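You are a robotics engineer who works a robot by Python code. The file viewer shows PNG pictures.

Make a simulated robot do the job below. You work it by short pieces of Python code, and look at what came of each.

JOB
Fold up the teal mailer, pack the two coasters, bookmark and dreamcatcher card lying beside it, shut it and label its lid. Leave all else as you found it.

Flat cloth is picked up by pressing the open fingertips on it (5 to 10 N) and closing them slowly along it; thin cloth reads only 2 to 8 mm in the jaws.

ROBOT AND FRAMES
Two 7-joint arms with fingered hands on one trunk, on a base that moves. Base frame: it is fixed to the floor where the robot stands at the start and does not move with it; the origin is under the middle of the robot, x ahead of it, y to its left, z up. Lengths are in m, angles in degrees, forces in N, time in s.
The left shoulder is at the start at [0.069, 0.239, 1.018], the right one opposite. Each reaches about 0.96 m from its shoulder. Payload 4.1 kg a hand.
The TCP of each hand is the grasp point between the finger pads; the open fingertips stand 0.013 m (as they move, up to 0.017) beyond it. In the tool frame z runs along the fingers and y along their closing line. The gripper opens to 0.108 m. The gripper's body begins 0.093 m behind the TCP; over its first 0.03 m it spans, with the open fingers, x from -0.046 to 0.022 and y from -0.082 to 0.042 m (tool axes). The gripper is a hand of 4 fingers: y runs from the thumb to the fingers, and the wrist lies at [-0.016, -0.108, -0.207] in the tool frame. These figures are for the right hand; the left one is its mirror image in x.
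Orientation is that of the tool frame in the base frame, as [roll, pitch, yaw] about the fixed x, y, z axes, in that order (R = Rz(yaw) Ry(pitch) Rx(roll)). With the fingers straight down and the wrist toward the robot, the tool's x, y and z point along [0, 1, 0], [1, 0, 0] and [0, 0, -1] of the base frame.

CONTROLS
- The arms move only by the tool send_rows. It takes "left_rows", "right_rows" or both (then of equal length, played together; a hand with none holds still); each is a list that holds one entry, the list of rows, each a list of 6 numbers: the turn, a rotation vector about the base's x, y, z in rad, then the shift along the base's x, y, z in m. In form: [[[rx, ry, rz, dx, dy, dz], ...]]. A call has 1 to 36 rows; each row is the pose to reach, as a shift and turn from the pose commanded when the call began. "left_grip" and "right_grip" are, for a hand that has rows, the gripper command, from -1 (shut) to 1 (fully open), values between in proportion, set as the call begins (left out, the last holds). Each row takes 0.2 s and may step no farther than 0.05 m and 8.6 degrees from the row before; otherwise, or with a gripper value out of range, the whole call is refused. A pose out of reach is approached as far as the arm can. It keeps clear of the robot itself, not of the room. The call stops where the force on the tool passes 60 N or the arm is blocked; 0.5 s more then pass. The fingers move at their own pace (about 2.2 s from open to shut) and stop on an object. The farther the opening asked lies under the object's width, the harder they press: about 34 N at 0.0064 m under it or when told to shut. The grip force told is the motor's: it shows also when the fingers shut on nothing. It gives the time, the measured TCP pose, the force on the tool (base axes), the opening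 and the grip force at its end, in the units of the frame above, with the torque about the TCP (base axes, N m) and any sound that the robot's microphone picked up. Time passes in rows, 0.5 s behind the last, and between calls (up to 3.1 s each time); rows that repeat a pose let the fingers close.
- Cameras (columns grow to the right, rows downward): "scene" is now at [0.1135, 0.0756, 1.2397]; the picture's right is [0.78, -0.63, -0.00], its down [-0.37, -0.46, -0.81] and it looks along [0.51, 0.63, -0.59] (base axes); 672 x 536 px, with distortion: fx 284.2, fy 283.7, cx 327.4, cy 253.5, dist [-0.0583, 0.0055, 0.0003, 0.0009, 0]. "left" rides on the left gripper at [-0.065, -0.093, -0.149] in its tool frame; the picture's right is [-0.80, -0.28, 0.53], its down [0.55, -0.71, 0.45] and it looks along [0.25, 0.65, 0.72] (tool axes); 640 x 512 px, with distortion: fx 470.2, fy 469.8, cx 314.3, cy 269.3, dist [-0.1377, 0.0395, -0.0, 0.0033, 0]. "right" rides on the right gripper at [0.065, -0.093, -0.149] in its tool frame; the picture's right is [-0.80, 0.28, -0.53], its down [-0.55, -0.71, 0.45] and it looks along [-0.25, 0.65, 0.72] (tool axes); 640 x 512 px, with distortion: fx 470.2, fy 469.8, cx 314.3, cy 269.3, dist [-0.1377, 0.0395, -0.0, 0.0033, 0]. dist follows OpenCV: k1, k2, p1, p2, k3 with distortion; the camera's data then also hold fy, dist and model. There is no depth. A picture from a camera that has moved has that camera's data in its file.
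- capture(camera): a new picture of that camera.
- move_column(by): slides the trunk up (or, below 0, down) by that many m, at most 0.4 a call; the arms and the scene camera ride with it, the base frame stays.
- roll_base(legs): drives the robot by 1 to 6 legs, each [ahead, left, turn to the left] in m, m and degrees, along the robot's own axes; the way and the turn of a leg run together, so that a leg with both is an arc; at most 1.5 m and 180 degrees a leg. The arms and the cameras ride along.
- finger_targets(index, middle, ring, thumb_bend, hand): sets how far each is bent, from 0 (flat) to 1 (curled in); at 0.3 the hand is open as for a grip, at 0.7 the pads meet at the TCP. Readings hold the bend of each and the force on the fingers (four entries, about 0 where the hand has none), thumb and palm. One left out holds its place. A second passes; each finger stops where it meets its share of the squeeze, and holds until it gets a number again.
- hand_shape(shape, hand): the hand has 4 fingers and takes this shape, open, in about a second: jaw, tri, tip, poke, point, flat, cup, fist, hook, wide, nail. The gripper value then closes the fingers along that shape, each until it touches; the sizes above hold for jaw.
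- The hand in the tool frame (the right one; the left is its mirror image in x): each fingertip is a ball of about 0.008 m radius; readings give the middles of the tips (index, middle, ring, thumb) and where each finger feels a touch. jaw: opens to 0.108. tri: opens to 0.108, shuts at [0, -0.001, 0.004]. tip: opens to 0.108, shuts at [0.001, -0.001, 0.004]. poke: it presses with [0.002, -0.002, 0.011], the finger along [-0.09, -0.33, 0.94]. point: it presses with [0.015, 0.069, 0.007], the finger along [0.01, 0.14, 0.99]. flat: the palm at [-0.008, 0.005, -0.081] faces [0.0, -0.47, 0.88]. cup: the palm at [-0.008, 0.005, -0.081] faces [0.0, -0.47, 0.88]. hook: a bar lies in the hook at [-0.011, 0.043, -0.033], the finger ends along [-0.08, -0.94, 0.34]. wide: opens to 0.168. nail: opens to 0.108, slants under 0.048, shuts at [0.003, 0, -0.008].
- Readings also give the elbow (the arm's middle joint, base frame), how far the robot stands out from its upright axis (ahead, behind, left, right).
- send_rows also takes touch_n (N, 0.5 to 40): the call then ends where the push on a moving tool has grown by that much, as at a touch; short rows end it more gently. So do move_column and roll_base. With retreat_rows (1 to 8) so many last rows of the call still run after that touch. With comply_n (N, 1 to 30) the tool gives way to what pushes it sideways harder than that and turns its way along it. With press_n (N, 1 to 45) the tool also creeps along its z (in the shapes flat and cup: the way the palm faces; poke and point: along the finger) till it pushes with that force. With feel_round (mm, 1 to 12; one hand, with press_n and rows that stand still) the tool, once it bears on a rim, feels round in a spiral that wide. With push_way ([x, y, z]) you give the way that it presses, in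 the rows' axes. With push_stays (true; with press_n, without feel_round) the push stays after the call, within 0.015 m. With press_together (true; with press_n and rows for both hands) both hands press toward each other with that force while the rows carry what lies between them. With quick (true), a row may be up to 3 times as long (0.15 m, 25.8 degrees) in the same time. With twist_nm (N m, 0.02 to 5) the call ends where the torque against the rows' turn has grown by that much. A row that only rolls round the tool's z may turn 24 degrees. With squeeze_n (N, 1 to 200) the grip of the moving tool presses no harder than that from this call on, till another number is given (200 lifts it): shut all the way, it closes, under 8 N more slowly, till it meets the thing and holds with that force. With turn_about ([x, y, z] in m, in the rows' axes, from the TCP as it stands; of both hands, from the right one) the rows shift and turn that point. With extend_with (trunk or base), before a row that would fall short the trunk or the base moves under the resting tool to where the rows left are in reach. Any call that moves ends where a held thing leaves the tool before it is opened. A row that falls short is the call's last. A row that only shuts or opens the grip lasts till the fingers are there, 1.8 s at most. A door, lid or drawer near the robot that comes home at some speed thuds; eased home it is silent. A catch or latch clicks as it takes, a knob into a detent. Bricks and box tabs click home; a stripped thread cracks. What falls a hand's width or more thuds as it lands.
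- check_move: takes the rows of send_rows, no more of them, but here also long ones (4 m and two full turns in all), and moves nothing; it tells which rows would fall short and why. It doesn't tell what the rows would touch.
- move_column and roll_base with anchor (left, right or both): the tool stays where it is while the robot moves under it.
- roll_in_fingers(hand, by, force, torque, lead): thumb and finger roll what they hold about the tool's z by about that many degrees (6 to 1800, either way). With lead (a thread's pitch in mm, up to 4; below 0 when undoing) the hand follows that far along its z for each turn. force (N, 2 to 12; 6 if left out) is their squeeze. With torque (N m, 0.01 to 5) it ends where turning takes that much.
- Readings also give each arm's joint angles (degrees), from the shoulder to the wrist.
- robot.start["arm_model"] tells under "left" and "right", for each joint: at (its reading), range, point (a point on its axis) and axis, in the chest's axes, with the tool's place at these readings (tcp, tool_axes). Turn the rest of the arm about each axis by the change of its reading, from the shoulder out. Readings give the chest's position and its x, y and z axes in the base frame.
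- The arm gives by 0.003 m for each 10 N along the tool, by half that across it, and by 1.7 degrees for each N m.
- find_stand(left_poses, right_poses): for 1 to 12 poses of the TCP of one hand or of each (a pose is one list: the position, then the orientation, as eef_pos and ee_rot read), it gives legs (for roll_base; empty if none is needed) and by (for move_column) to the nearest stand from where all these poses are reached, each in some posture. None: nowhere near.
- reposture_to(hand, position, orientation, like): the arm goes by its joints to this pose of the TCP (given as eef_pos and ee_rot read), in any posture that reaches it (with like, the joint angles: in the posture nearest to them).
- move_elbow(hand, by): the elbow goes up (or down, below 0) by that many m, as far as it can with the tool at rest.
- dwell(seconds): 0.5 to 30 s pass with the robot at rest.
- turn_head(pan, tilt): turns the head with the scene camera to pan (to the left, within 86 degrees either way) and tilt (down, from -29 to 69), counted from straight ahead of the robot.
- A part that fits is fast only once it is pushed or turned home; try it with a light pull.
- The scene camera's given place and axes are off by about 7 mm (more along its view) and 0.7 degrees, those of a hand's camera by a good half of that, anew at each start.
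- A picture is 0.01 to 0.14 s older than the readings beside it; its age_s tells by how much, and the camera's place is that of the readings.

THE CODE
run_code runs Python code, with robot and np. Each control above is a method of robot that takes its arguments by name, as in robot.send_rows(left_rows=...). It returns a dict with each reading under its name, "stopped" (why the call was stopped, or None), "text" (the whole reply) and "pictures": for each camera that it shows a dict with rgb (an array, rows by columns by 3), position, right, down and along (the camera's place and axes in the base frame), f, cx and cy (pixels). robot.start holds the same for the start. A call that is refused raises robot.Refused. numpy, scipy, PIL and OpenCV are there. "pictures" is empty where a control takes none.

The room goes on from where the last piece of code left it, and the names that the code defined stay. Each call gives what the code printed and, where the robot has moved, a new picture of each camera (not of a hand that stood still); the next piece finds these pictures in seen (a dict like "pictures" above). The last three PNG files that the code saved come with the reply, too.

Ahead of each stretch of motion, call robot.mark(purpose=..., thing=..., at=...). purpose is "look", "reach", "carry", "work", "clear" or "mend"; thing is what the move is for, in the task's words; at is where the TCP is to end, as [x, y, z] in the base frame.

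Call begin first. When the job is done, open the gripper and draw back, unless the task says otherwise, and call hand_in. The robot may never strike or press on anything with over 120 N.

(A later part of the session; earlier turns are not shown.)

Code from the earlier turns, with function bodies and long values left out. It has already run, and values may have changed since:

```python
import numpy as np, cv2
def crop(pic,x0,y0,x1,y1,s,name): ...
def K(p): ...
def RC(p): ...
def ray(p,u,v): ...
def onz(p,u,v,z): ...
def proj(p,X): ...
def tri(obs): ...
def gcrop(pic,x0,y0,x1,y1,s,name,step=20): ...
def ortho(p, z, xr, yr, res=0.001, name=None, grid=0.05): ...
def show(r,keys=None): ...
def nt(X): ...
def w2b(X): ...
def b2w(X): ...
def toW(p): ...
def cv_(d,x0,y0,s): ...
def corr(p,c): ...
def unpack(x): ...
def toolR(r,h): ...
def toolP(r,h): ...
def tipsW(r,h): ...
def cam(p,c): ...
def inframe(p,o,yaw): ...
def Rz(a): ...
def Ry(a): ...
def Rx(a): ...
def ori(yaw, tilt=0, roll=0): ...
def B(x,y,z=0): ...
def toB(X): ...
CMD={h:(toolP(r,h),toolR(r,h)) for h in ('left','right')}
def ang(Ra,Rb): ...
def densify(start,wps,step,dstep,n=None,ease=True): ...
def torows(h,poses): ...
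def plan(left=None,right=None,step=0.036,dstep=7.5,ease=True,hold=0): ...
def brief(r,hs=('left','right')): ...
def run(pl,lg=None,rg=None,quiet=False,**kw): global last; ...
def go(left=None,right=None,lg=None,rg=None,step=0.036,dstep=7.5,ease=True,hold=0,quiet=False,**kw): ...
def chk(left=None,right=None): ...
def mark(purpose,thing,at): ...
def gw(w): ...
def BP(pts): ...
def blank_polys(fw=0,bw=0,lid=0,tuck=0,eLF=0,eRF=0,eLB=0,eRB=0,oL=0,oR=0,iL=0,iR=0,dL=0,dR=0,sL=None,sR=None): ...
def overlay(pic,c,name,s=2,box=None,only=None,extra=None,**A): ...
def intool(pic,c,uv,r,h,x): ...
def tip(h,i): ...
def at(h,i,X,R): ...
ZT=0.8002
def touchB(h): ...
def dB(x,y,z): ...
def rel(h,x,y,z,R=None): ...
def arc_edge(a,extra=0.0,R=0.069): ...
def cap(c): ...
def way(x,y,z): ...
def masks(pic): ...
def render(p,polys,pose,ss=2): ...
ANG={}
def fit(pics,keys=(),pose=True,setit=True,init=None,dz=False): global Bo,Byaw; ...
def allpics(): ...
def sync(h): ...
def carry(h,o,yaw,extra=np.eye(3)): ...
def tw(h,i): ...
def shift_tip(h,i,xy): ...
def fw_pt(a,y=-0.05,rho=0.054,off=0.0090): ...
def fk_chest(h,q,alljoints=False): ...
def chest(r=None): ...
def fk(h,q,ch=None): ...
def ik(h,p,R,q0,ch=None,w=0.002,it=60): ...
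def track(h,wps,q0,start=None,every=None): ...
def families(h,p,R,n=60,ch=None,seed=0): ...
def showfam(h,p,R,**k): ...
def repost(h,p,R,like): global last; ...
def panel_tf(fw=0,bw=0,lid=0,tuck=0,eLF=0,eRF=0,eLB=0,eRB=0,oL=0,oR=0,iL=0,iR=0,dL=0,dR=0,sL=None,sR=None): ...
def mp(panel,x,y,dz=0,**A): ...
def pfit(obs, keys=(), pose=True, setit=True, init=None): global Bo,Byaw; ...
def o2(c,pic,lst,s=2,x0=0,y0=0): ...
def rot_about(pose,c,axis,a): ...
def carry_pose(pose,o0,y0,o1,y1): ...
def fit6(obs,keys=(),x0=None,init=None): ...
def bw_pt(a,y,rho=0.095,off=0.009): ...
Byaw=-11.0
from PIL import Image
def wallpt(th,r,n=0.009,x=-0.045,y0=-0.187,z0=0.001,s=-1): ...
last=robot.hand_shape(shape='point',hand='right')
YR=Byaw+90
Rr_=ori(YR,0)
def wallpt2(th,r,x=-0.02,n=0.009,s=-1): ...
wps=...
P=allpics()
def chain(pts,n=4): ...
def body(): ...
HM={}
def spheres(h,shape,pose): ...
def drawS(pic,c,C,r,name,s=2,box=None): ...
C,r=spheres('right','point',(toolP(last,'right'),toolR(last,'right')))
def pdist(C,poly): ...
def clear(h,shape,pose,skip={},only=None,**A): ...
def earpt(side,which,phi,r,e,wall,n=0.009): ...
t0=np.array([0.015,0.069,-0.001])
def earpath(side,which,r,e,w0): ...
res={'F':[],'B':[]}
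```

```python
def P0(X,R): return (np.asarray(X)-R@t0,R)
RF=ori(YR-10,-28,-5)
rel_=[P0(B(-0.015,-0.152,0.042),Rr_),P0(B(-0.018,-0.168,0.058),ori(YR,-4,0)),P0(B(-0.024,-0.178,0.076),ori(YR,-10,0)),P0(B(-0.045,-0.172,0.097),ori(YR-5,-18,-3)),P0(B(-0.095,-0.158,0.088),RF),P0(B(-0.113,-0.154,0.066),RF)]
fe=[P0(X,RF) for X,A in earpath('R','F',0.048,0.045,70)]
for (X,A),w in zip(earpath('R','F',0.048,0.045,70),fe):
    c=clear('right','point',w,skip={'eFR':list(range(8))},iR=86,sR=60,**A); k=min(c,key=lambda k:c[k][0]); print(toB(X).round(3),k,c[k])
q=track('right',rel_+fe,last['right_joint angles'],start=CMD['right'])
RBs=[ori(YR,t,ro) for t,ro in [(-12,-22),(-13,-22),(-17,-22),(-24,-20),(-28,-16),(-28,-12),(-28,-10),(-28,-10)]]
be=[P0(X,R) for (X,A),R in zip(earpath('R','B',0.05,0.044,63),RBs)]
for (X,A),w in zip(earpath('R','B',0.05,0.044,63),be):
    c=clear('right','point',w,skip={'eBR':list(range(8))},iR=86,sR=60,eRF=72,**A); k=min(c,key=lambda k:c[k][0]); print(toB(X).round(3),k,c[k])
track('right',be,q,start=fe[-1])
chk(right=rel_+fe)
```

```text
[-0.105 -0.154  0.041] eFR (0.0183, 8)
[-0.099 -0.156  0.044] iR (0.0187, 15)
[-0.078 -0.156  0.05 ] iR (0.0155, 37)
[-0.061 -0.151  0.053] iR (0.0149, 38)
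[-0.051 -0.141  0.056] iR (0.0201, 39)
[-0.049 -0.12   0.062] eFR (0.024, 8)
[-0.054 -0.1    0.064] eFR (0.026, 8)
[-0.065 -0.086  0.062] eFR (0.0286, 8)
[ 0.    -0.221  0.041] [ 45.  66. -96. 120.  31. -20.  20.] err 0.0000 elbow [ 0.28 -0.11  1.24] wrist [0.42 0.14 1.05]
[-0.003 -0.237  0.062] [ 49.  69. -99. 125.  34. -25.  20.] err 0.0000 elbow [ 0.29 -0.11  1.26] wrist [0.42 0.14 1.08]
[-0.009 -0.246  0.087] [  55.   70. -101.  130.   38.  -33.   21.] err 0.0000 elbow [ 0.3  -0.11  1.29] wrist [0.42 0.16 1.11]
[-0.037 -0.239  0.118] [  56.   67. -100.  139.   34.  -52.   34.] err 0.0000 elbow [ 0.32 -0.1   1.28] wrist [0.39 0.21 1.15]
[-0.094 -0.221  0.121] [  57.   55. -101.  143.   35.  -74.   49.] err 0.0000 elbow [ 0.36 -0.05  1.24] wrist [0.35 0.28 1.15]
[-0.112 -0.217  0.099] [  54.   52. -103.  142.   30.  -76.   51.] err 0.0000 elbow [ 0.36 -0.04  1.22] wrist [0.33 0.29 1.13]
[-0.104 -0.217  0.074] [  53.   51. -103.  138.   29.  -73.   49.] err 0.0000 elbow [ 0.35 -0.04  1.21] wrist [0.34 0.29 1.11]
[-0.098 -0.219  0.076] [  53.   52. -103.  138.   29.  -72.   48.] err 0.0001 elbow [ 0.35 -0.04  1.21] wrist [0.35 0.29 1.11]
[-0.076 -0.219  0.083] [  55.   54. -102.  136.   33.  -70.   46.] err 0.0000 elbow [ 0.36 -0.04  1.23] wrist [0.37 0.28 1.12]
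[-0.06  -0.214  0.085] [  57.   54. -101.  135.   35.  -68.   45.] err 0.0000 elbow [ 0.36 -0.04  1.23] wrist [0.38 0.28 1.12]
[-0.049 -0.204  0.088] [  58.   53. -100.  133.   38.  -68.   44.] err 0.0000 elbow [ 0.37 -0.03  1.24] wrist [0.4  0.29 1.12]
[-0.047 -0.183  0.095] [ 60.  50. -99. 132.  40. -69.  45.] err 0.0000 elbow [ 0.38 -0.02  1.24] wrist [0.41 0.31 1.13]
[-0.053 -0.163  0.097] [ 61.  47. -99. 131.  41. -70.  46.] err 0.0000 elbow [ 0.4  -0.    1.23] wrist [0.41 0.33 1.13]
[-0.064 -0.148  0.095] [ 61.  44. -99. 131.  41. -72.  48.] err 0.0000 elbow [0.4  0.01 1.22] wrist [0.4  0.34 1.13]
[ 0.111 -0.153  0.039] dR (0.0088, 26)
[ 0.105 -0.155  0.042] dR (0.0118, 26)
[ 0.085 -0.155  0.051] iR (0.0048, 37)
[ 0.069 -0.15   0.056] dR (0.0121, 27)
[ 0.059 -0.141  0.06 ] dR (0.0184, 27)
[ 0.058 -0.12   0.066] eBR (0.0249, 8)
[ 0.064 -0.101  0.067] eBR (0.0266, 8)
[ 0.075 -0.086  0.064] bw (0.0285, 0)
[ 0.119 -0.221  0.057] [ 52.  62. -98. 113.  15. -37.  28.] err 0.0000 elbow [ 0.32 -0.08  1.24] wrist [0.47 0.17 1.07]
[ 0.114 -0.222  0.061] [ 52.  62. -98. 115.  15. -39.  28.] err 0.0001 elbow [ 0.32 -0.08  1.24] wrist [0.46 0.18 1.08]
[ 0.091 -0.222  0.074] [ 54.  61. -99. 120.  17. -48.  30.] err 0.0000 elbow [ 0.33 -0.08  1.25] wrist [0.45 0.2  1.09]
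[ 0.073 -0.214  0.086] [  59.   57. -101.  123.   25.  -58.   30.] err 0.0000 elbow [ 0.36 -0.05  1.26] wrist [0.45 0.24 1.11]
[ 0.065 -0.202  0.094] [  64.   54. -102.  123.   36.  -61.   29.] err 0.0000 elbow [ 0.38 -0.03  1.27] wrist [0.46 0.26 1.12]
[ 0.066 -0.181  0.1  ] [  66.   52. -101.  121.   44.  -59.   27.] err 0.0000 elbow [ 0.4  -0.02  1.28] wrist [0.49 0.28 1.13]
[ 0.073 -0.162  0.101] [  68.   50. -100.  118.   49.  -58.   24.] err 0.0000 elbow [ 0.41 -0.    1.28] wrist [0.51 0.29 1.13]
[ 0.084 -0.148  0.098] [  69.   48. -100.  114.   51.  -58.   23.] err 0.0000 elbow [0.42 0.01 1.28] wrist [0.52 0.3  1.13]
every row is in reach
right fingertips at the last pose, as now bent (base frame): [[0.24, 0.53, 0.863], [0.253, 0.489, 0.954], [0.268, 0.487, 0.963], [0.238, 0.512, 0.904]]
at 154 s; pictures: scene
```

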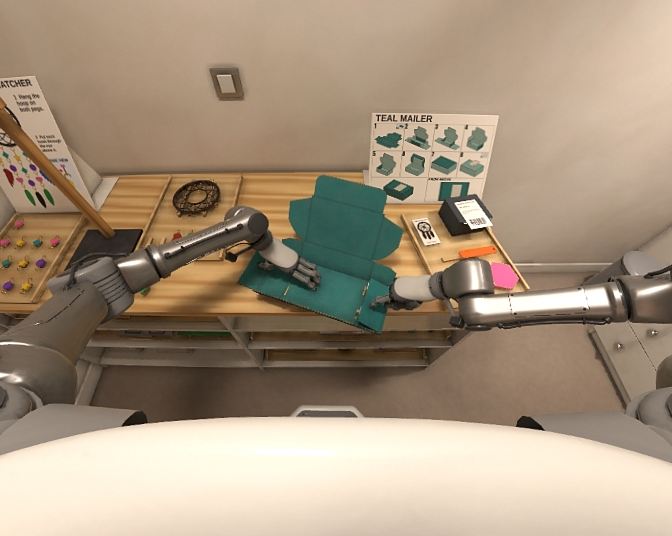

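```python
RF=ori(YR-5,-23,0)
rel_=[P0(B(-0.015,-0.153,0.043),Rr_)+(0.02,),P0(B(-0.018,-0.170,0.059),ori(YR,-4,0))+(0.02,),P0(B(-0.024,-0.182,0.077),ori(YR,-10,0))+(0.02,),P0(B(-0.048,-0.174,0.096),ori(YR-3,-17,0)),P0(B(-0.098,-0.160,0.085),RF),P0(B(-0.114,-0.157,0.064),RF),P0(B(-0.111,-0.157,0.046),RF)]
mark('reach','teal mailer: right front ear',rel_[-1][0])
go(right=rel_,step=0.03,quiet=True); brief(last); print(touchB('right'))
P=allpics(); ANG.update(iR=86,sR=60)
overlay(P['left'],'left','/tmp/a.png',s=3,box=(0,0,420,260),**ANG)
overlay(P['right'],'right','/tmp/b.png',s=2,**ANG)
overlay(P['scene'],'scene','/tmp/c.png',s=6,box=(290,230,470,360),**ANG)
```

```text
t 156.0 stopped: None
left B [ 0.0006  0.1226 -0.0086] F_B [-3.7 -1.8 22.8] w 0.1677 gf 0.1 ff [0.0, 17.2, 0.0, 0.1, 5.2, 0.0] err [-0.4 -1.3  4.6] 0.6
   tipsB [[-0.0089, 0.0303, 0.0104], [0.0097, 0.0306, 0.0103], [0.0278, 0.0301, 0.0141], [0.0126, 0.2142, 0.0088]] q [39.6, 35.9, -58.3, 84.5, 88.2, -64.1, -71.1]
right B [-0.1009 -0.2233  0.0735] F_B [ 0.6  0.2 -0.8] w 0.1038 gf 0.1 ff [0.0, 0.0, 0.1, 0.0, 0.0, 0.0] err [ 0.2 -1.5  1.5] 0.5
   tipsB [[-0.1106, -0.1591, 0.0464], [-0.0875, -0.2072, 0.1321], [-0.0715, -0.2099, 0.1397], [-0.1072, -0.1797, 0.0861]] q [51.2, 57.2, -102.8, 137.3, 29.1, -60.2, 40.7]
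  * left_still pressing with 22
  * left_touch [None, [0.011, 0.0958, -0.0115], None, [0.0109, -0.0909, -0.0103]]
  * right joints allow a turn about the tool's z of [70.0, -260.0]
  * stops so far 1, the hardest at 64 N
[]
at 156 s; pictures: scene, right, a.png, b.png, c.png
```

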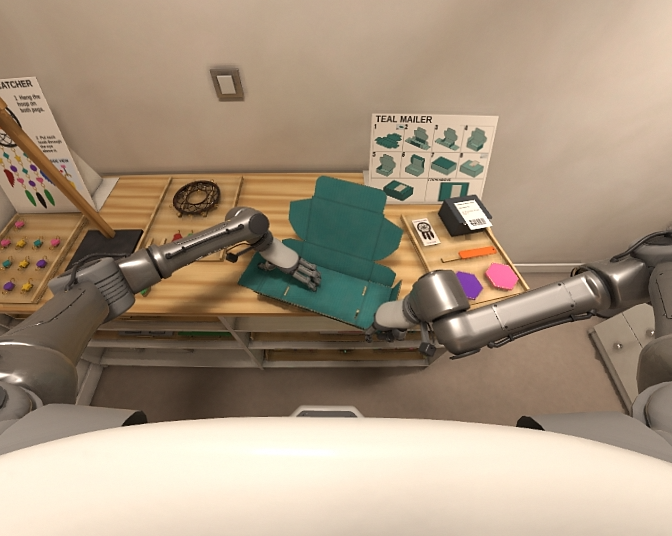

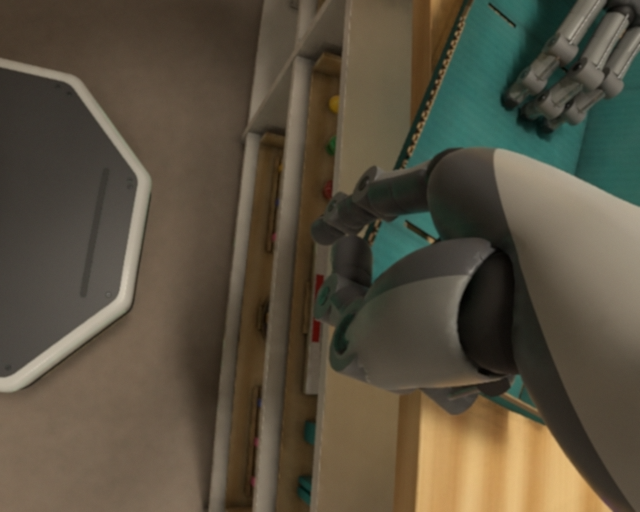

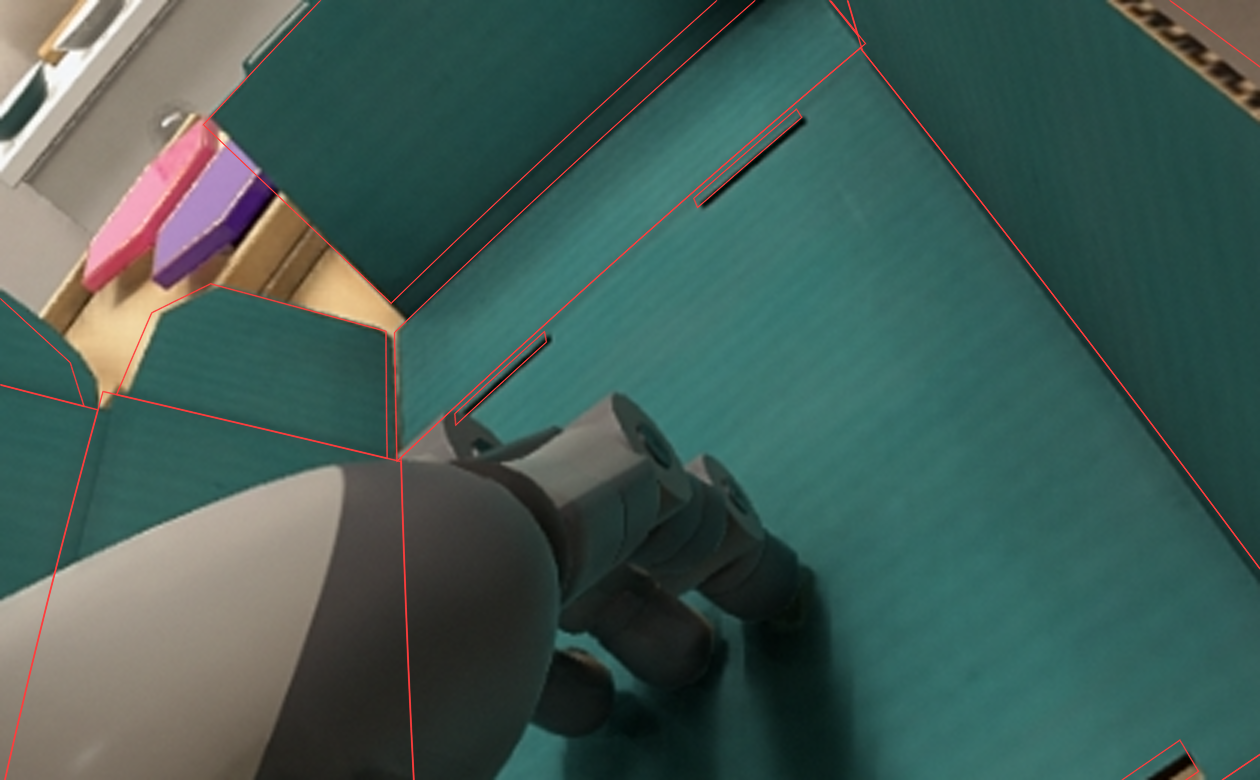

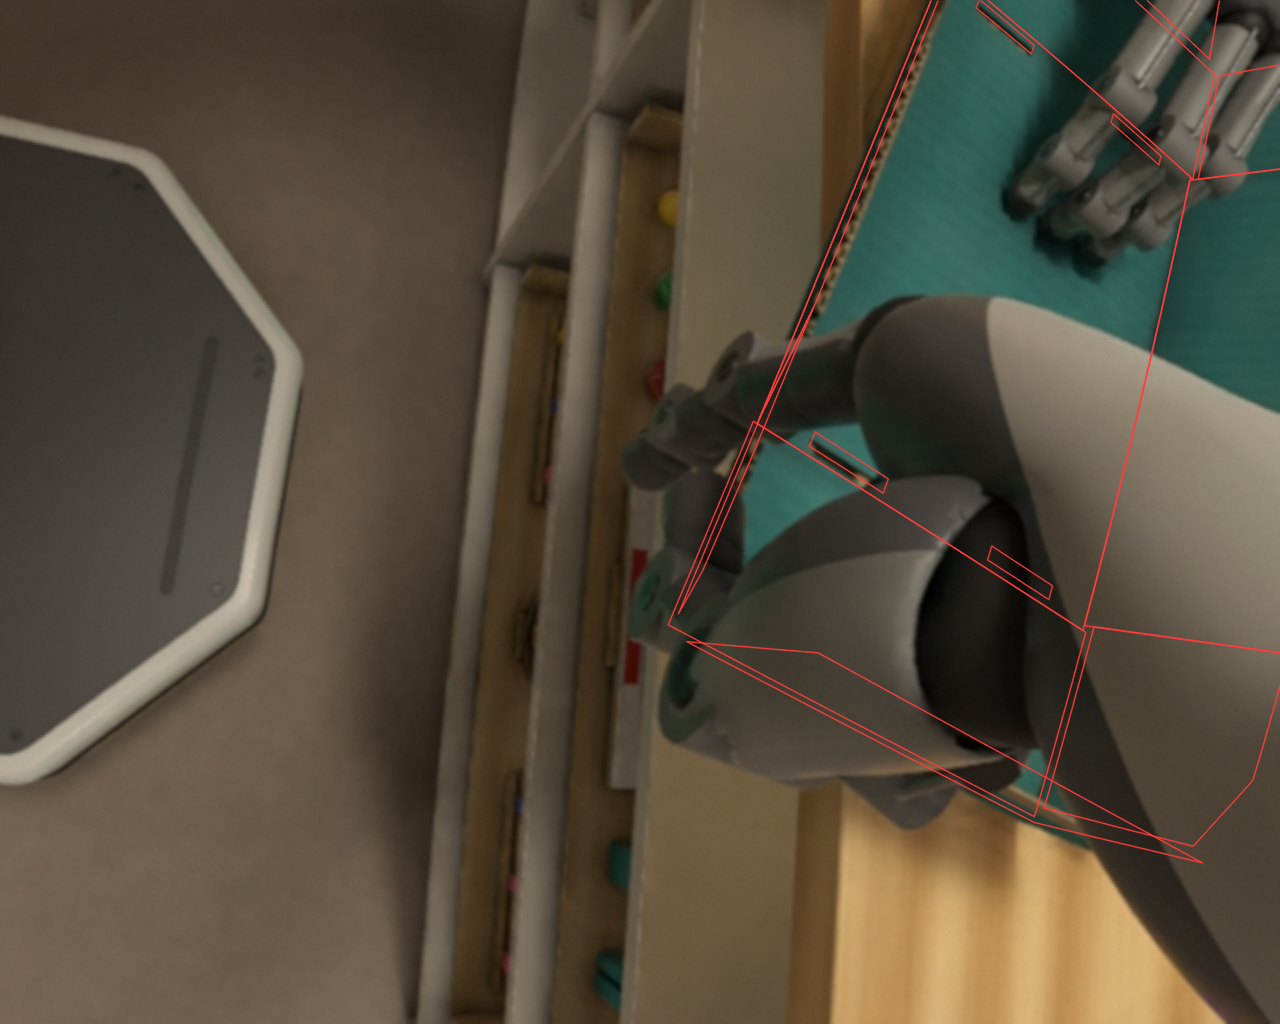

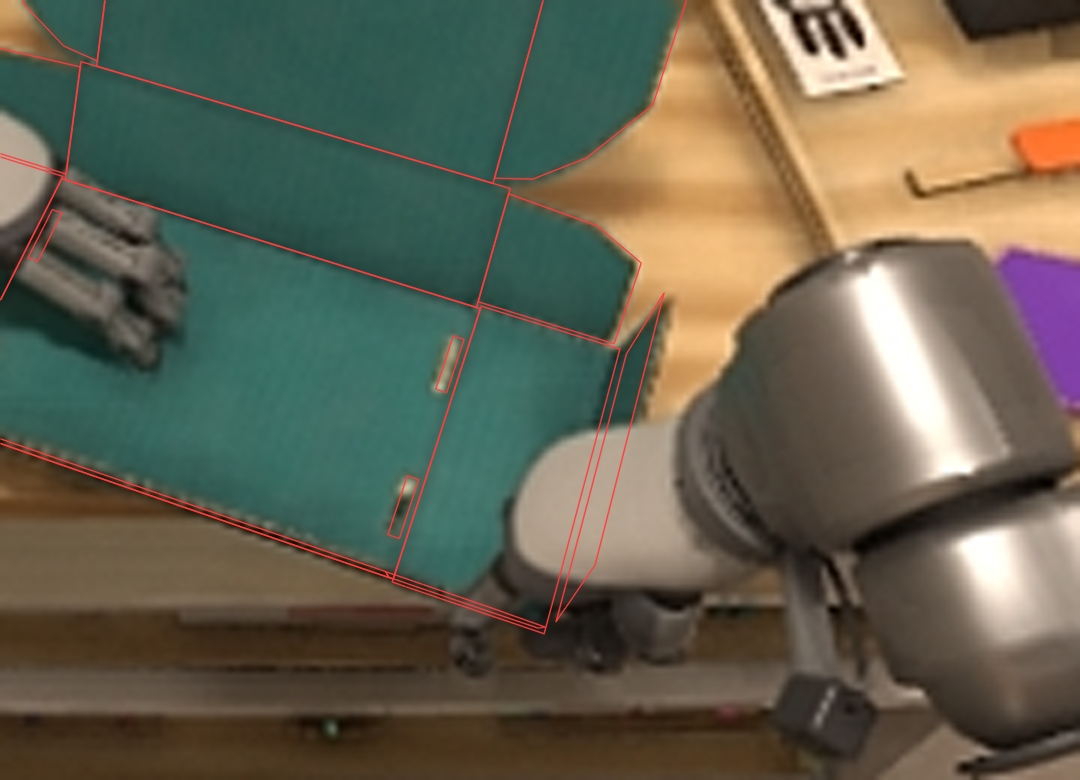

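```python
ANG.update(iR=84,sR=60,fw=72)
pts=[(-0.096,-0.157,0.047),(-0.080,-0.157,0.05),(-0.062,-0.151,0.051),(-0.05,-0.140,0.051),(-0.043,-0.120,0.05),(-0.046,-0.100,0.048),(-0.053,-0.086,0.046)]
fe=[P0(B(*p),RF) for p in pts]
for w in fe: print(clear('right','point',w,only=('iR',)),end=' ')
mark('work','teal mailer: fold the right front ear in',fe[-1][0])
go(right=fe,step=0.014,quiet=True); print(); brief(last); print(touchB('right'))
P=allpics()
overlay(P['left'],'left','/tmp/a.png',s=3,box=(100,0,520,260),**dict(ANG,eRF=130))
overlay(P['right'],'right','/tmp/b.png',s=2,**dict(ANG,eRF=130))
overlay(P['scene'],'scene','/tmp/c.png',s=6,box=(270,230,450,360),**dict(ANG,eRF=130))
```

```text
{'iR': (0.0149, 15)} {'iR': (0.0111, 37)} {'iR': (0.0099, 38)} {'iR': (0.0117, 39)} {'iR': (0.0223, 39)} {'iR': (0.0348, 42)} {'iR': (0.0432, 43)} 
t 158.4 stopped: None
left B [ 0.0032  0.1221 -0.0063] F_B [ 2.3  1.9 21.6] w 0.1673 gf 0.1 ff [0.1, 19.6, 0.1, 0.0, 3.1, 0.0] err [ 1.9 -2.6  6.9] 1.4
   tipsB [[-0.0048, 0.0299, 0.0138], [0.0165, 0.0332, 0.0122], [0.0319, 0.0303, 0.0176], [0.0122, 0.2124, 0.0087]] q [39.5, 36.3, -57.6, 84.9, 88.7, -63.9, -70.5]
right B [-0.0443 -0.1526  0.0731] F_B [-7.1 -2.3  2.3] w 0.0 gf 0.1 ff [7.1, 0.0, 0.0, 0.1, 0.0, 0.0] err [-1.2 -1.3  1.1] 1.0
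   tipsB [[-0.056, -0.0835, 0.0462], [-0.0308, -0.1362, 0.1316], [-0.0146, -0.1386, 0.1391], [-0.0512, -0.1091, 0.0856]] q [59.9, 49.2, -99.9, 126.8, 43.0, -56.6, 36.6]
  * left_still pressing with 22
  * left_touch [None, [0.0097, 0.0931, -0.0097], None, [0.01, -0.0902, -0.0092]]
  * right_touch [[0.0124, 0.0773, 0.0022], None, None, None]
  * right joints allow a turn about the tool's z of [120.0, -220.0]
  * stops so far 1, the hardest at 64 N
[[-0.0517, -0.0815, 0.0411], None, None, None]
at 158 s; pictures: scene, right, a.png, b.png, c.png
```

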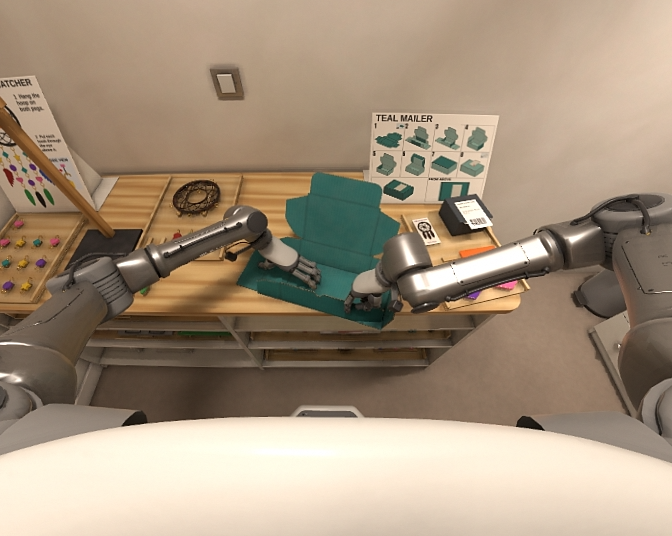

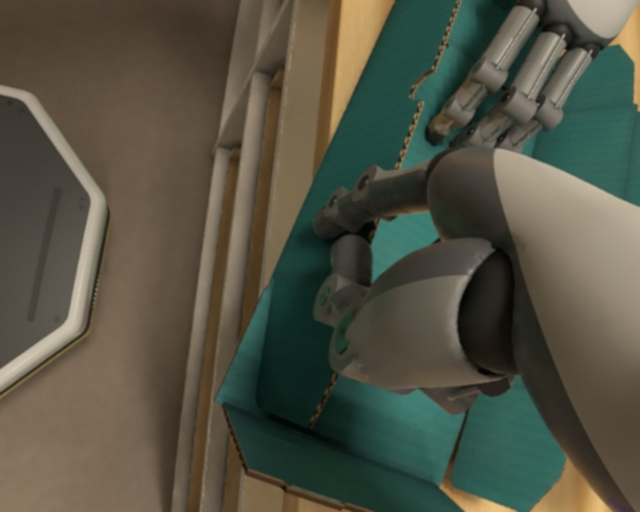

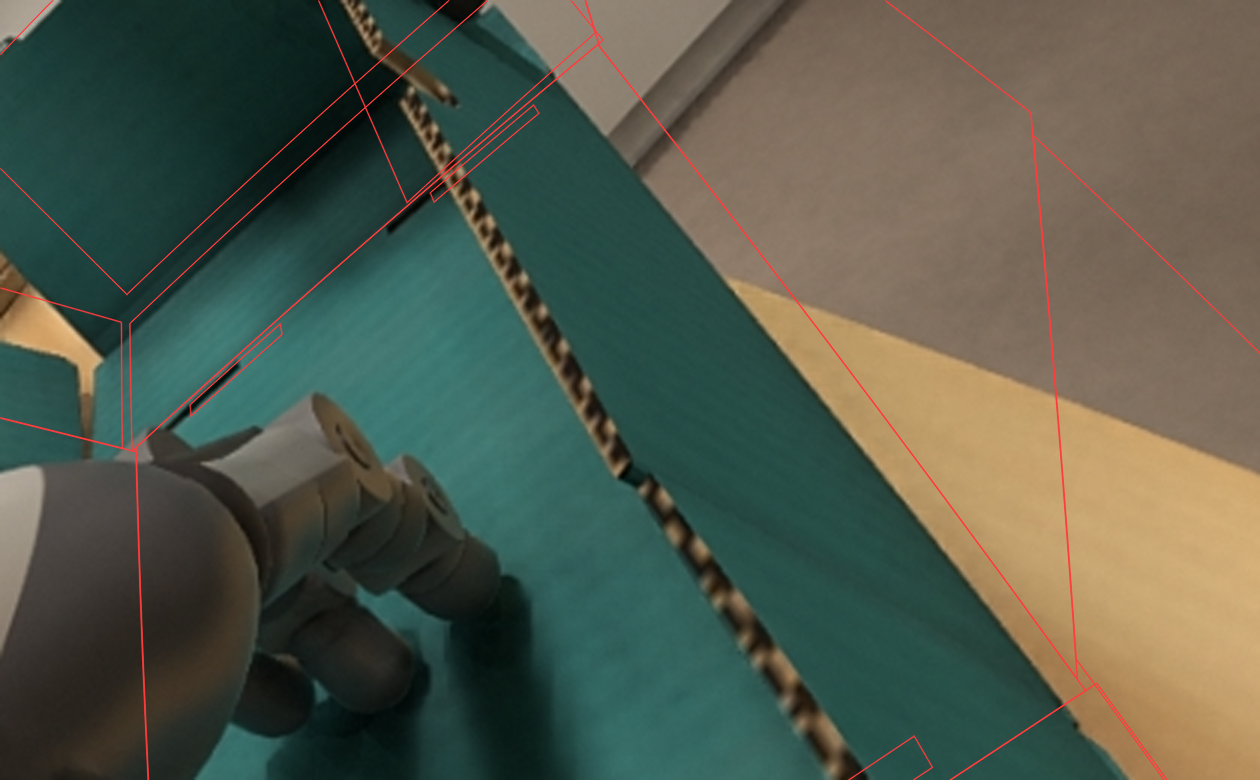

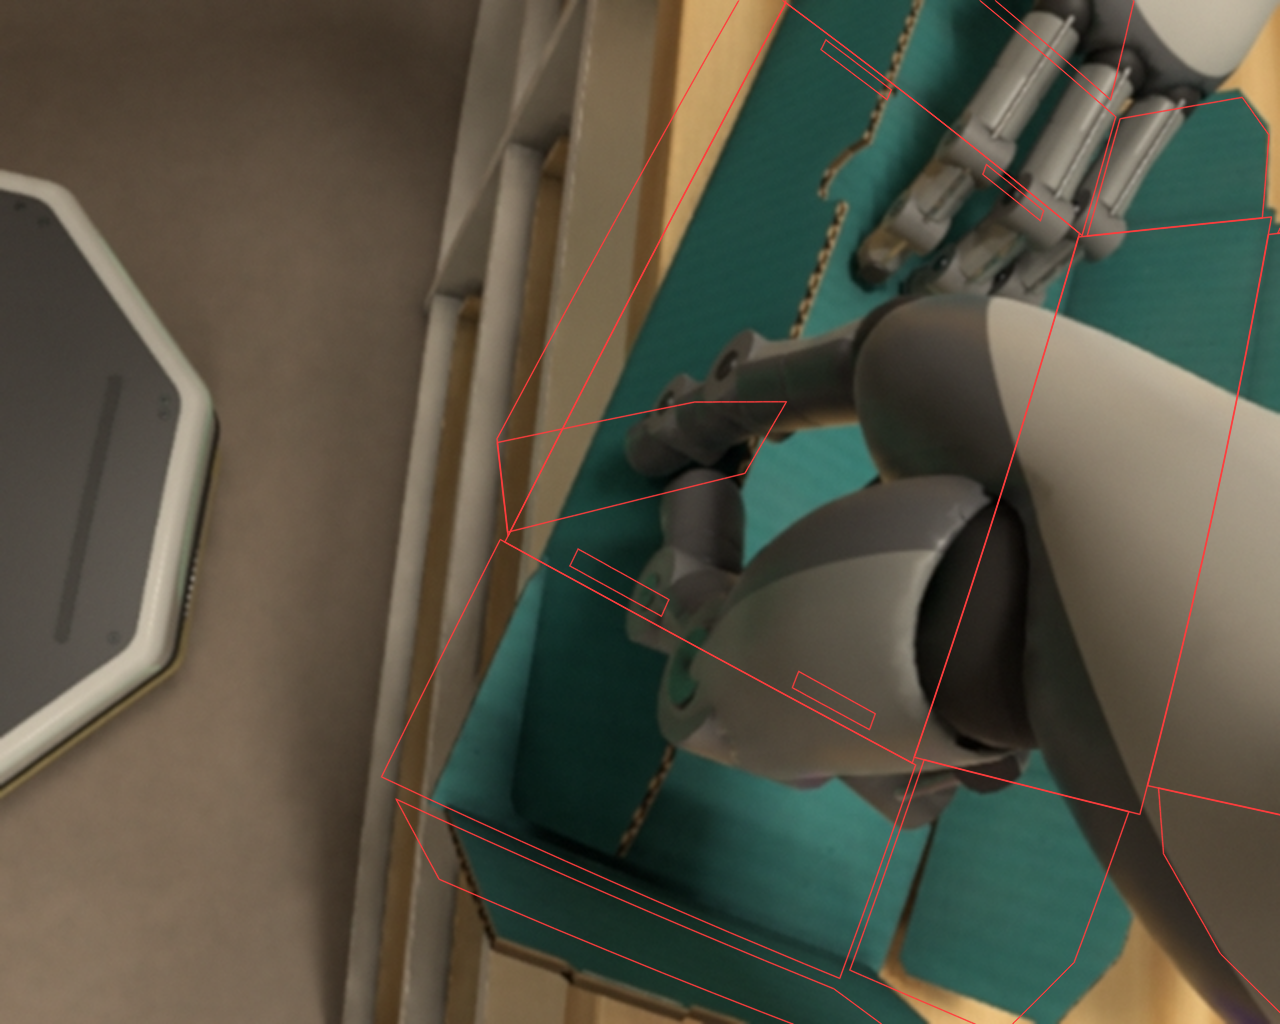

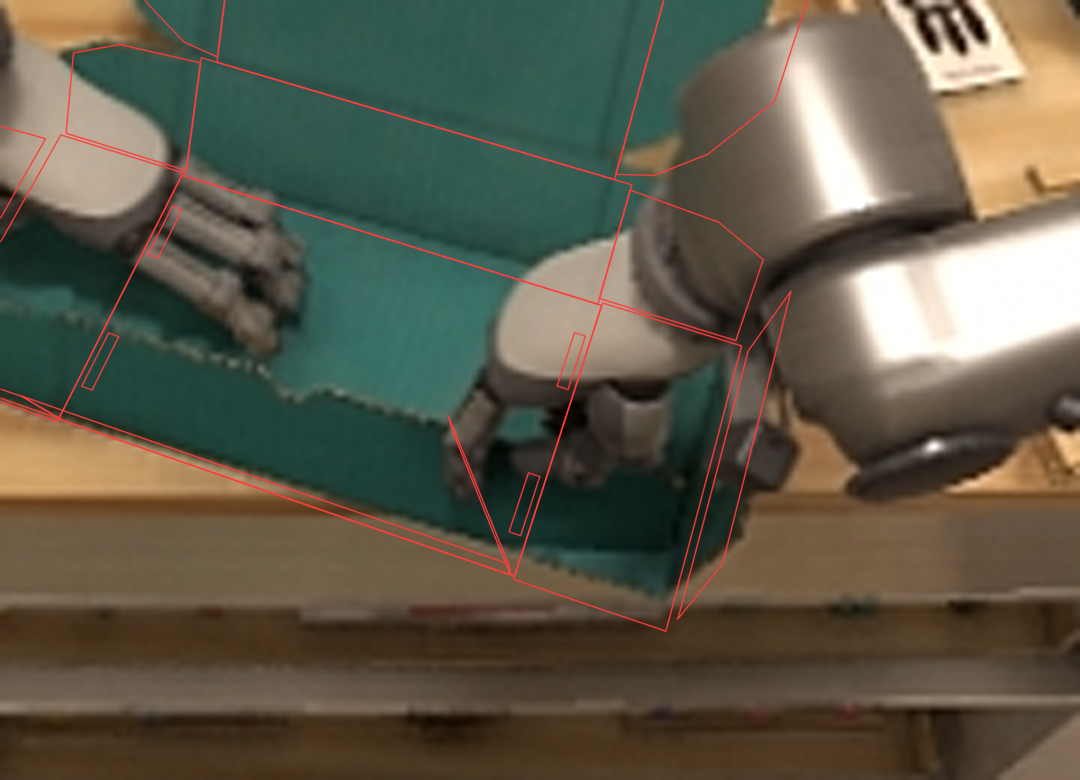

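```python
wps=[P0(B(*p),RF) for p in [(-0.072,-0.092,0.051),(-0.095,-0.115,0.05),(-0.110,-0.160,0.045)]]
mark('mend','teal mailer: right front ear',wps[-1][0])
go(right=wps,step=0.018,quiet=True); brief(last)
P=allpics()
overlay(P['left'],'left','/tmp/a.png',s=2,**ANG)
overlay(P['right'],'right','/tmp/b.png',s=2,**ANG)
overlay(P['scene'],'scene','/tmp/c.png',s=5,box=(220,160,460,360),**ANG)
```

```text
t 160.3 stopped: None
left B [ 0.0026  0.1244 -0.0074] F_B [ 5.5  1.9 20.5] w 0.1652 gf 0.0 ff [0.0, 17.2, 0.0, 0.0, 4.1, 0.0] err [ 2.1 -0.2  5.8] 1.0
   tipsB [[-0.005, 0.0319, 0.0116], [0.0142, 0.0343, 0.01], [0.0317, 0.0324, 0.0153], [0.0113, 0.2146, 0.0087]] q [39.5, 36.2, -57.9, 84.8, 88.0, -63.6, -69.8]
right B [-0.1001 -0.2262  0.0712] F_B [ 0.2 -0.3 -0.3] w 0.0 gf 0.0 ff [0.1, 0.1, 0.0, 0.1, 0.0, 0.1] err [ 0.1 -1.4  0.2] 0.4
   tipsB [[-0.1094, -0.1627, 0.0448], [-0.0868, -0.2101, 0.1298], [-0.0708, -0.2128, 0.1375], [-0.1065, -0.1827, 0.0837]] q [51.5, 57.9, -103.6, 137.5, 28.4, -59.5, 40.9]
  * left_still pressing with 22
  * left_touch [None, [0.011, 0.0945, -0.0112], None, [0.0105, -0.0891, -0.0103]]
  * right joints allow a turn about the tool's z of [70.0, -260.0]
  * stops so far 1, the hardest at 64 N
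at 160 s; pictures: scene, right, a.png, b.png, c.png
```

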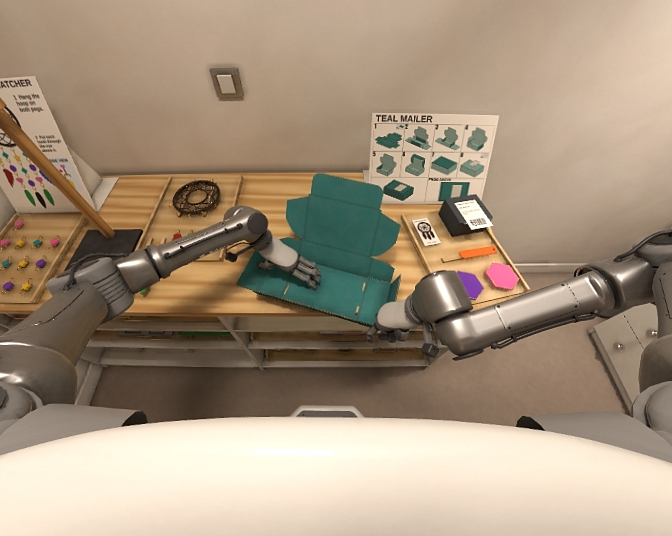

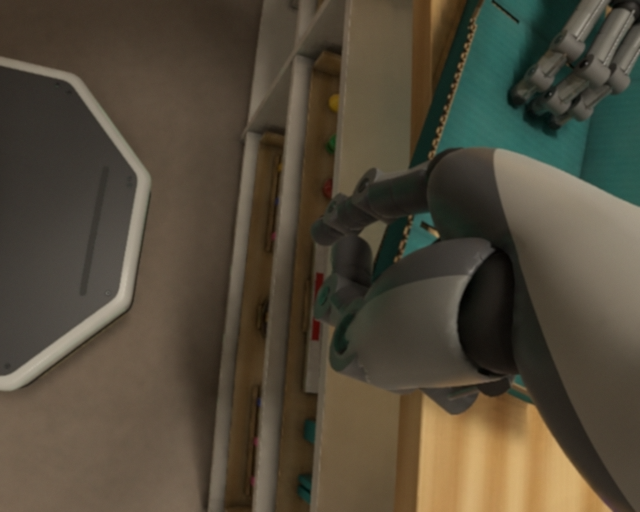

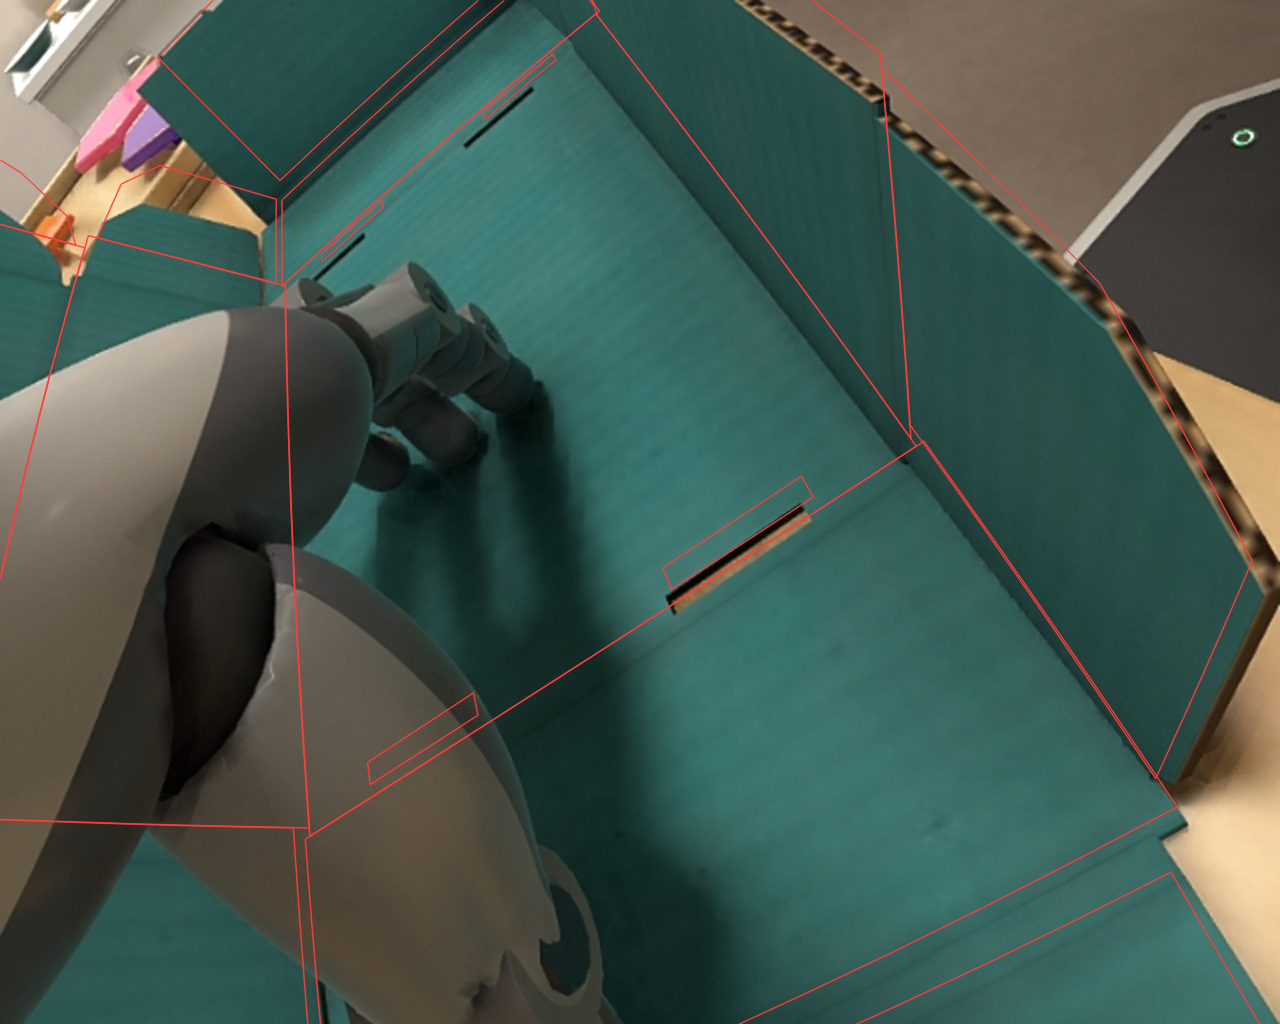

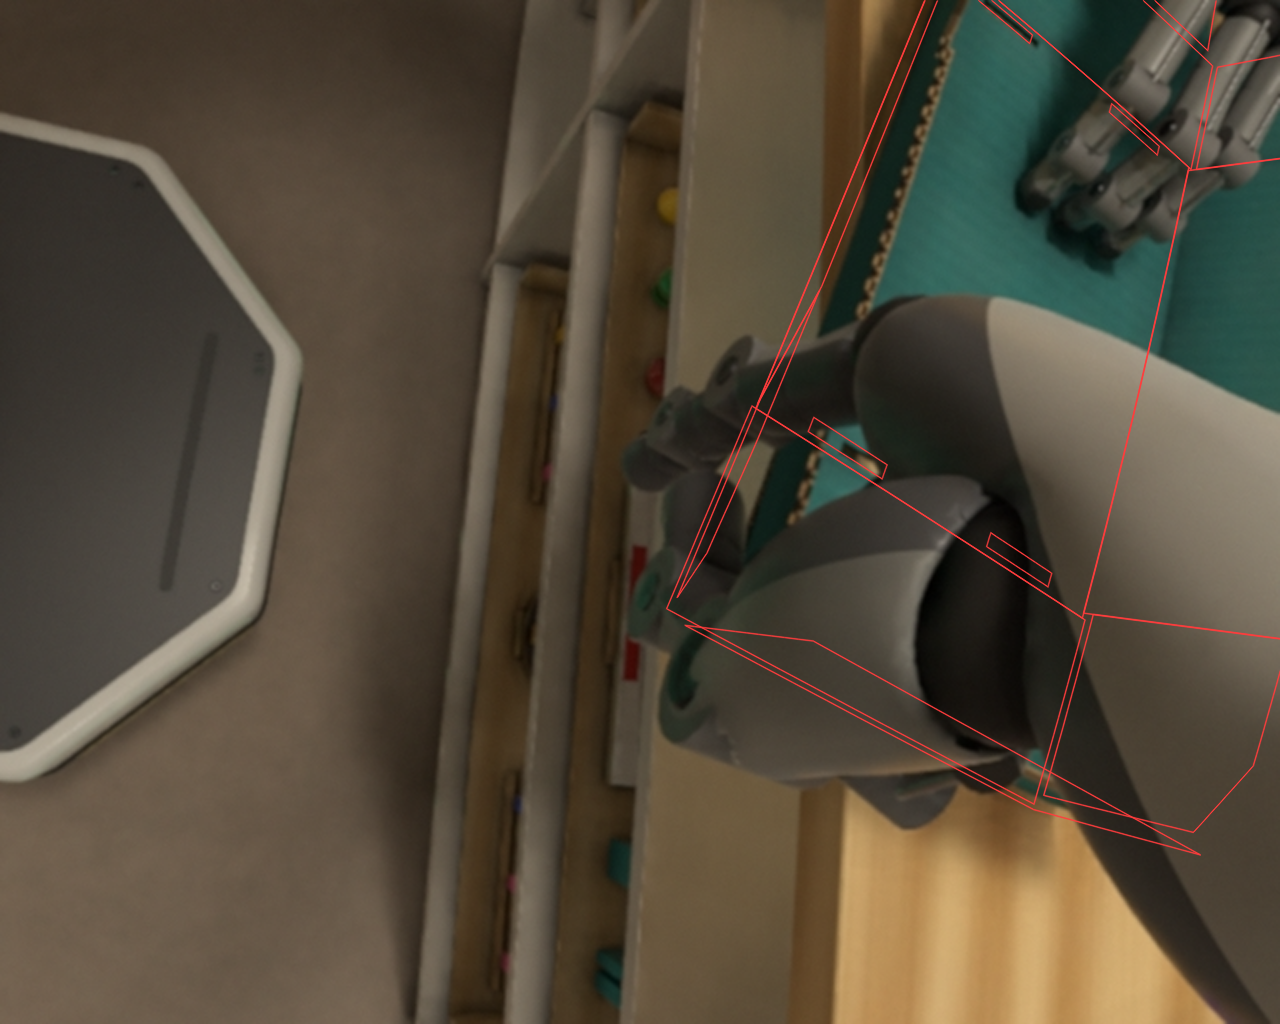

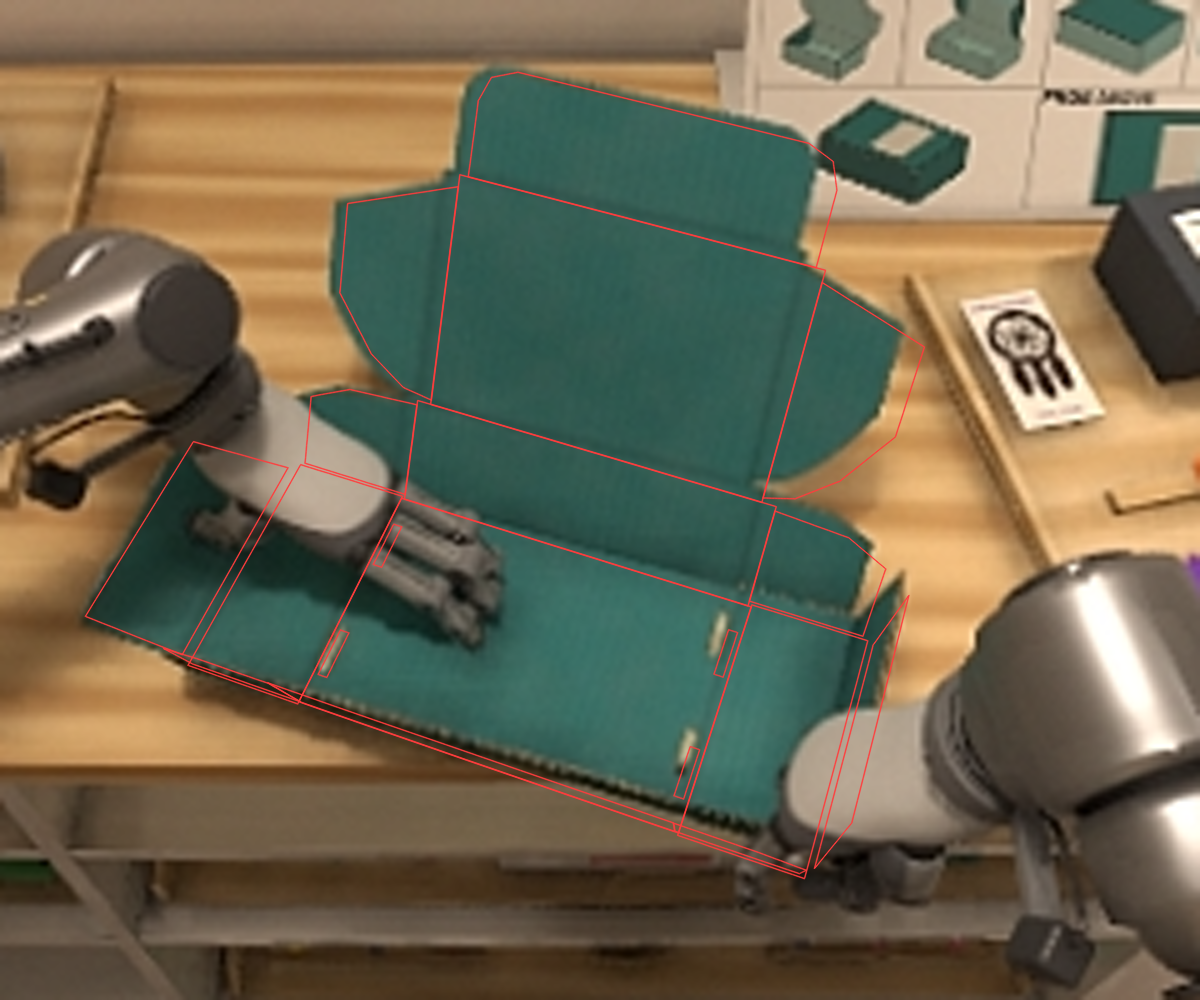

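```python
obs=o2('left',P['left'],[('base',(-0.055,-0.109),(533,89)),('base',(-0.024,-0.109),(465,146)),('base',(0.024,-0.109),(364,236)),('base',(-0.055,0.1045),(802,505)),('base',(-0.024,0.1045),(666,596)),('oL',(-0.076,0.1835),(1187,824)),('fw',(-0.1435,0.111),(883,98)),('iR',(0.0685,-0.2565),(138,91))])
obs+=o2('scene',P['scene'],[('base',(0.0395,-0.107),(718,635)),('base',(-0.0395,-0.107),(686,748)),('base',(-0.0395,0.107),(333,652)),('dR',(0.263,-0.1625),(906,328)),('dL',(0.263,0.1625),(335,201))],s=5,x0=220,y0=160)
obs+=o2('right',P['right'],[('fw',((-0.1435,-0.11),(-0.1435,0)),(866,308)),('fw',((-0.1435,-0.11),(-0.1435,0)),(940,70))])
pfit(obs,keys=('fw','bw','iR'))
YL=Byaw-90;YR=Byaw+90
overlay(P['right'],'right','/tmp/b.png',s=2,box=(300,0,640,450),**ANG)
print('edge x at y=0.03:',[toB(np.array([0.4445,y,ZT])).round(3) for y in (0.3,0.4,0.5,0.6)])
HM['wide']=np.array(chain([(0.008,0.091,-0.019,0.008),(0.008,0.079,-0.037,0.0095),(0.009,0.064,-0.058,0.0105),(0.011,0.034,-0.0895,0.011)])
 +chain([(-0.010,0.092,-0.019,0.008),(-0.01,0.082,-0.037,0.0095),(-0.01,0.066,-0.06,0.0105),(-0.009,0.034,-0.092,0.011)])
 +chain([(-0.028,0.092,-0.023,0.008),(-0.028,0.080,-0.041,0.0095),(-0.028,0.063,-0.063,0.0105),(-0.028,0.030,-0.096,0.011)])
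 +chain([(-0.010,-0.0905,-0.016,0.008),(-0.008,-0.075,-0.038,0.011),(-0.004,-0.055,-0.06,0.015),(0.0,-0.032,-0.09,0.023)])+body())
tL=np.array([-0.0081,0.0909,-0.0189])
RLf=ori(YL,-1,13); pLf=(B(-0.060,0.032,0.0125)-RLf@tL,RLf)
C,r=spheres('left','wide',pLf); print(toB(C[[0,12,24,36]]).round(4))
for f in (75,78,81,84,87): print(f,clear('left','wide',pLf,only=('fw','eFL'),fw=f))
chk(left=[rel('left',0,0,0.015),pLf]); track('left',[pLf],last['left_joint angles'],start=CMD['left'])
```

```text
pfit [  0.5231   0.4623 -17.2327] {'fw': (72.7, 0.6), 'bw': (63.2, 0.8), 'iR': (78.6, 3.2)} res [-2.4  1.  -0.8 -2.   0.4 -0.1 -1.9  0.2 -0.5 -1.  -0.1  0.2 -0.7 -0.9  0.7  1.3 -0.1 -0.1 -2.7  1.2  0.6 -1.7  0.  -0.3  0.5 -0.8  0.4  1.1  1.1  0.4  1.9
 -1.9  0.7  0.1 -1.6  0.7  1.9 -1.1  1.7 -1.1  0.1]
edge x at y=0.03: [array([-0.027, -0.178,  0.   ]), array([-0.057, -0.083,  0.   ]), array([-0.086,  0.013,  0.   ]), array([-0.116,  0.108,  0.   ])]
[[-0.0599  0.0319  0.0126]
 [-0.0424  0.0309  0.0167]
 [-0.0257  0.0308  0.0246]
 [-0.0424  0.2134  0.0168]]
75 {'fw': (0.0049, 10), 'eFL': (0.0076, 47)}
78 {'fw': (0.0013, 10), 'eFL': (0.0048, 47)}
81 {'fw': (-0.0023, 10), 'eFL': (0.0022, 46)}
84 {'fw': (-0.0059, 10), 'eFL': (-0.0007, 46)}
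87 {'fw': (-0.0094, 10), 'eFL': (-0.0033, 46)}
every row is in reach
left fingertips at the last pose, as now bent (base frame): [[0.242, 0.652, 0.806], [0.261, 0.656, 0.809], [0.277, 0.655, 0.817], [0.242, 0.835, 0.815]]
[-0.048  0.123 -0.003] [ 28.  46. -57. 104.  74. -51. -66.] err 0.0000 elbow [0.27 0.92 1.11] wrist [0.51 0.7  1.  ]
at 160 s; pictures: scene, b.png
```

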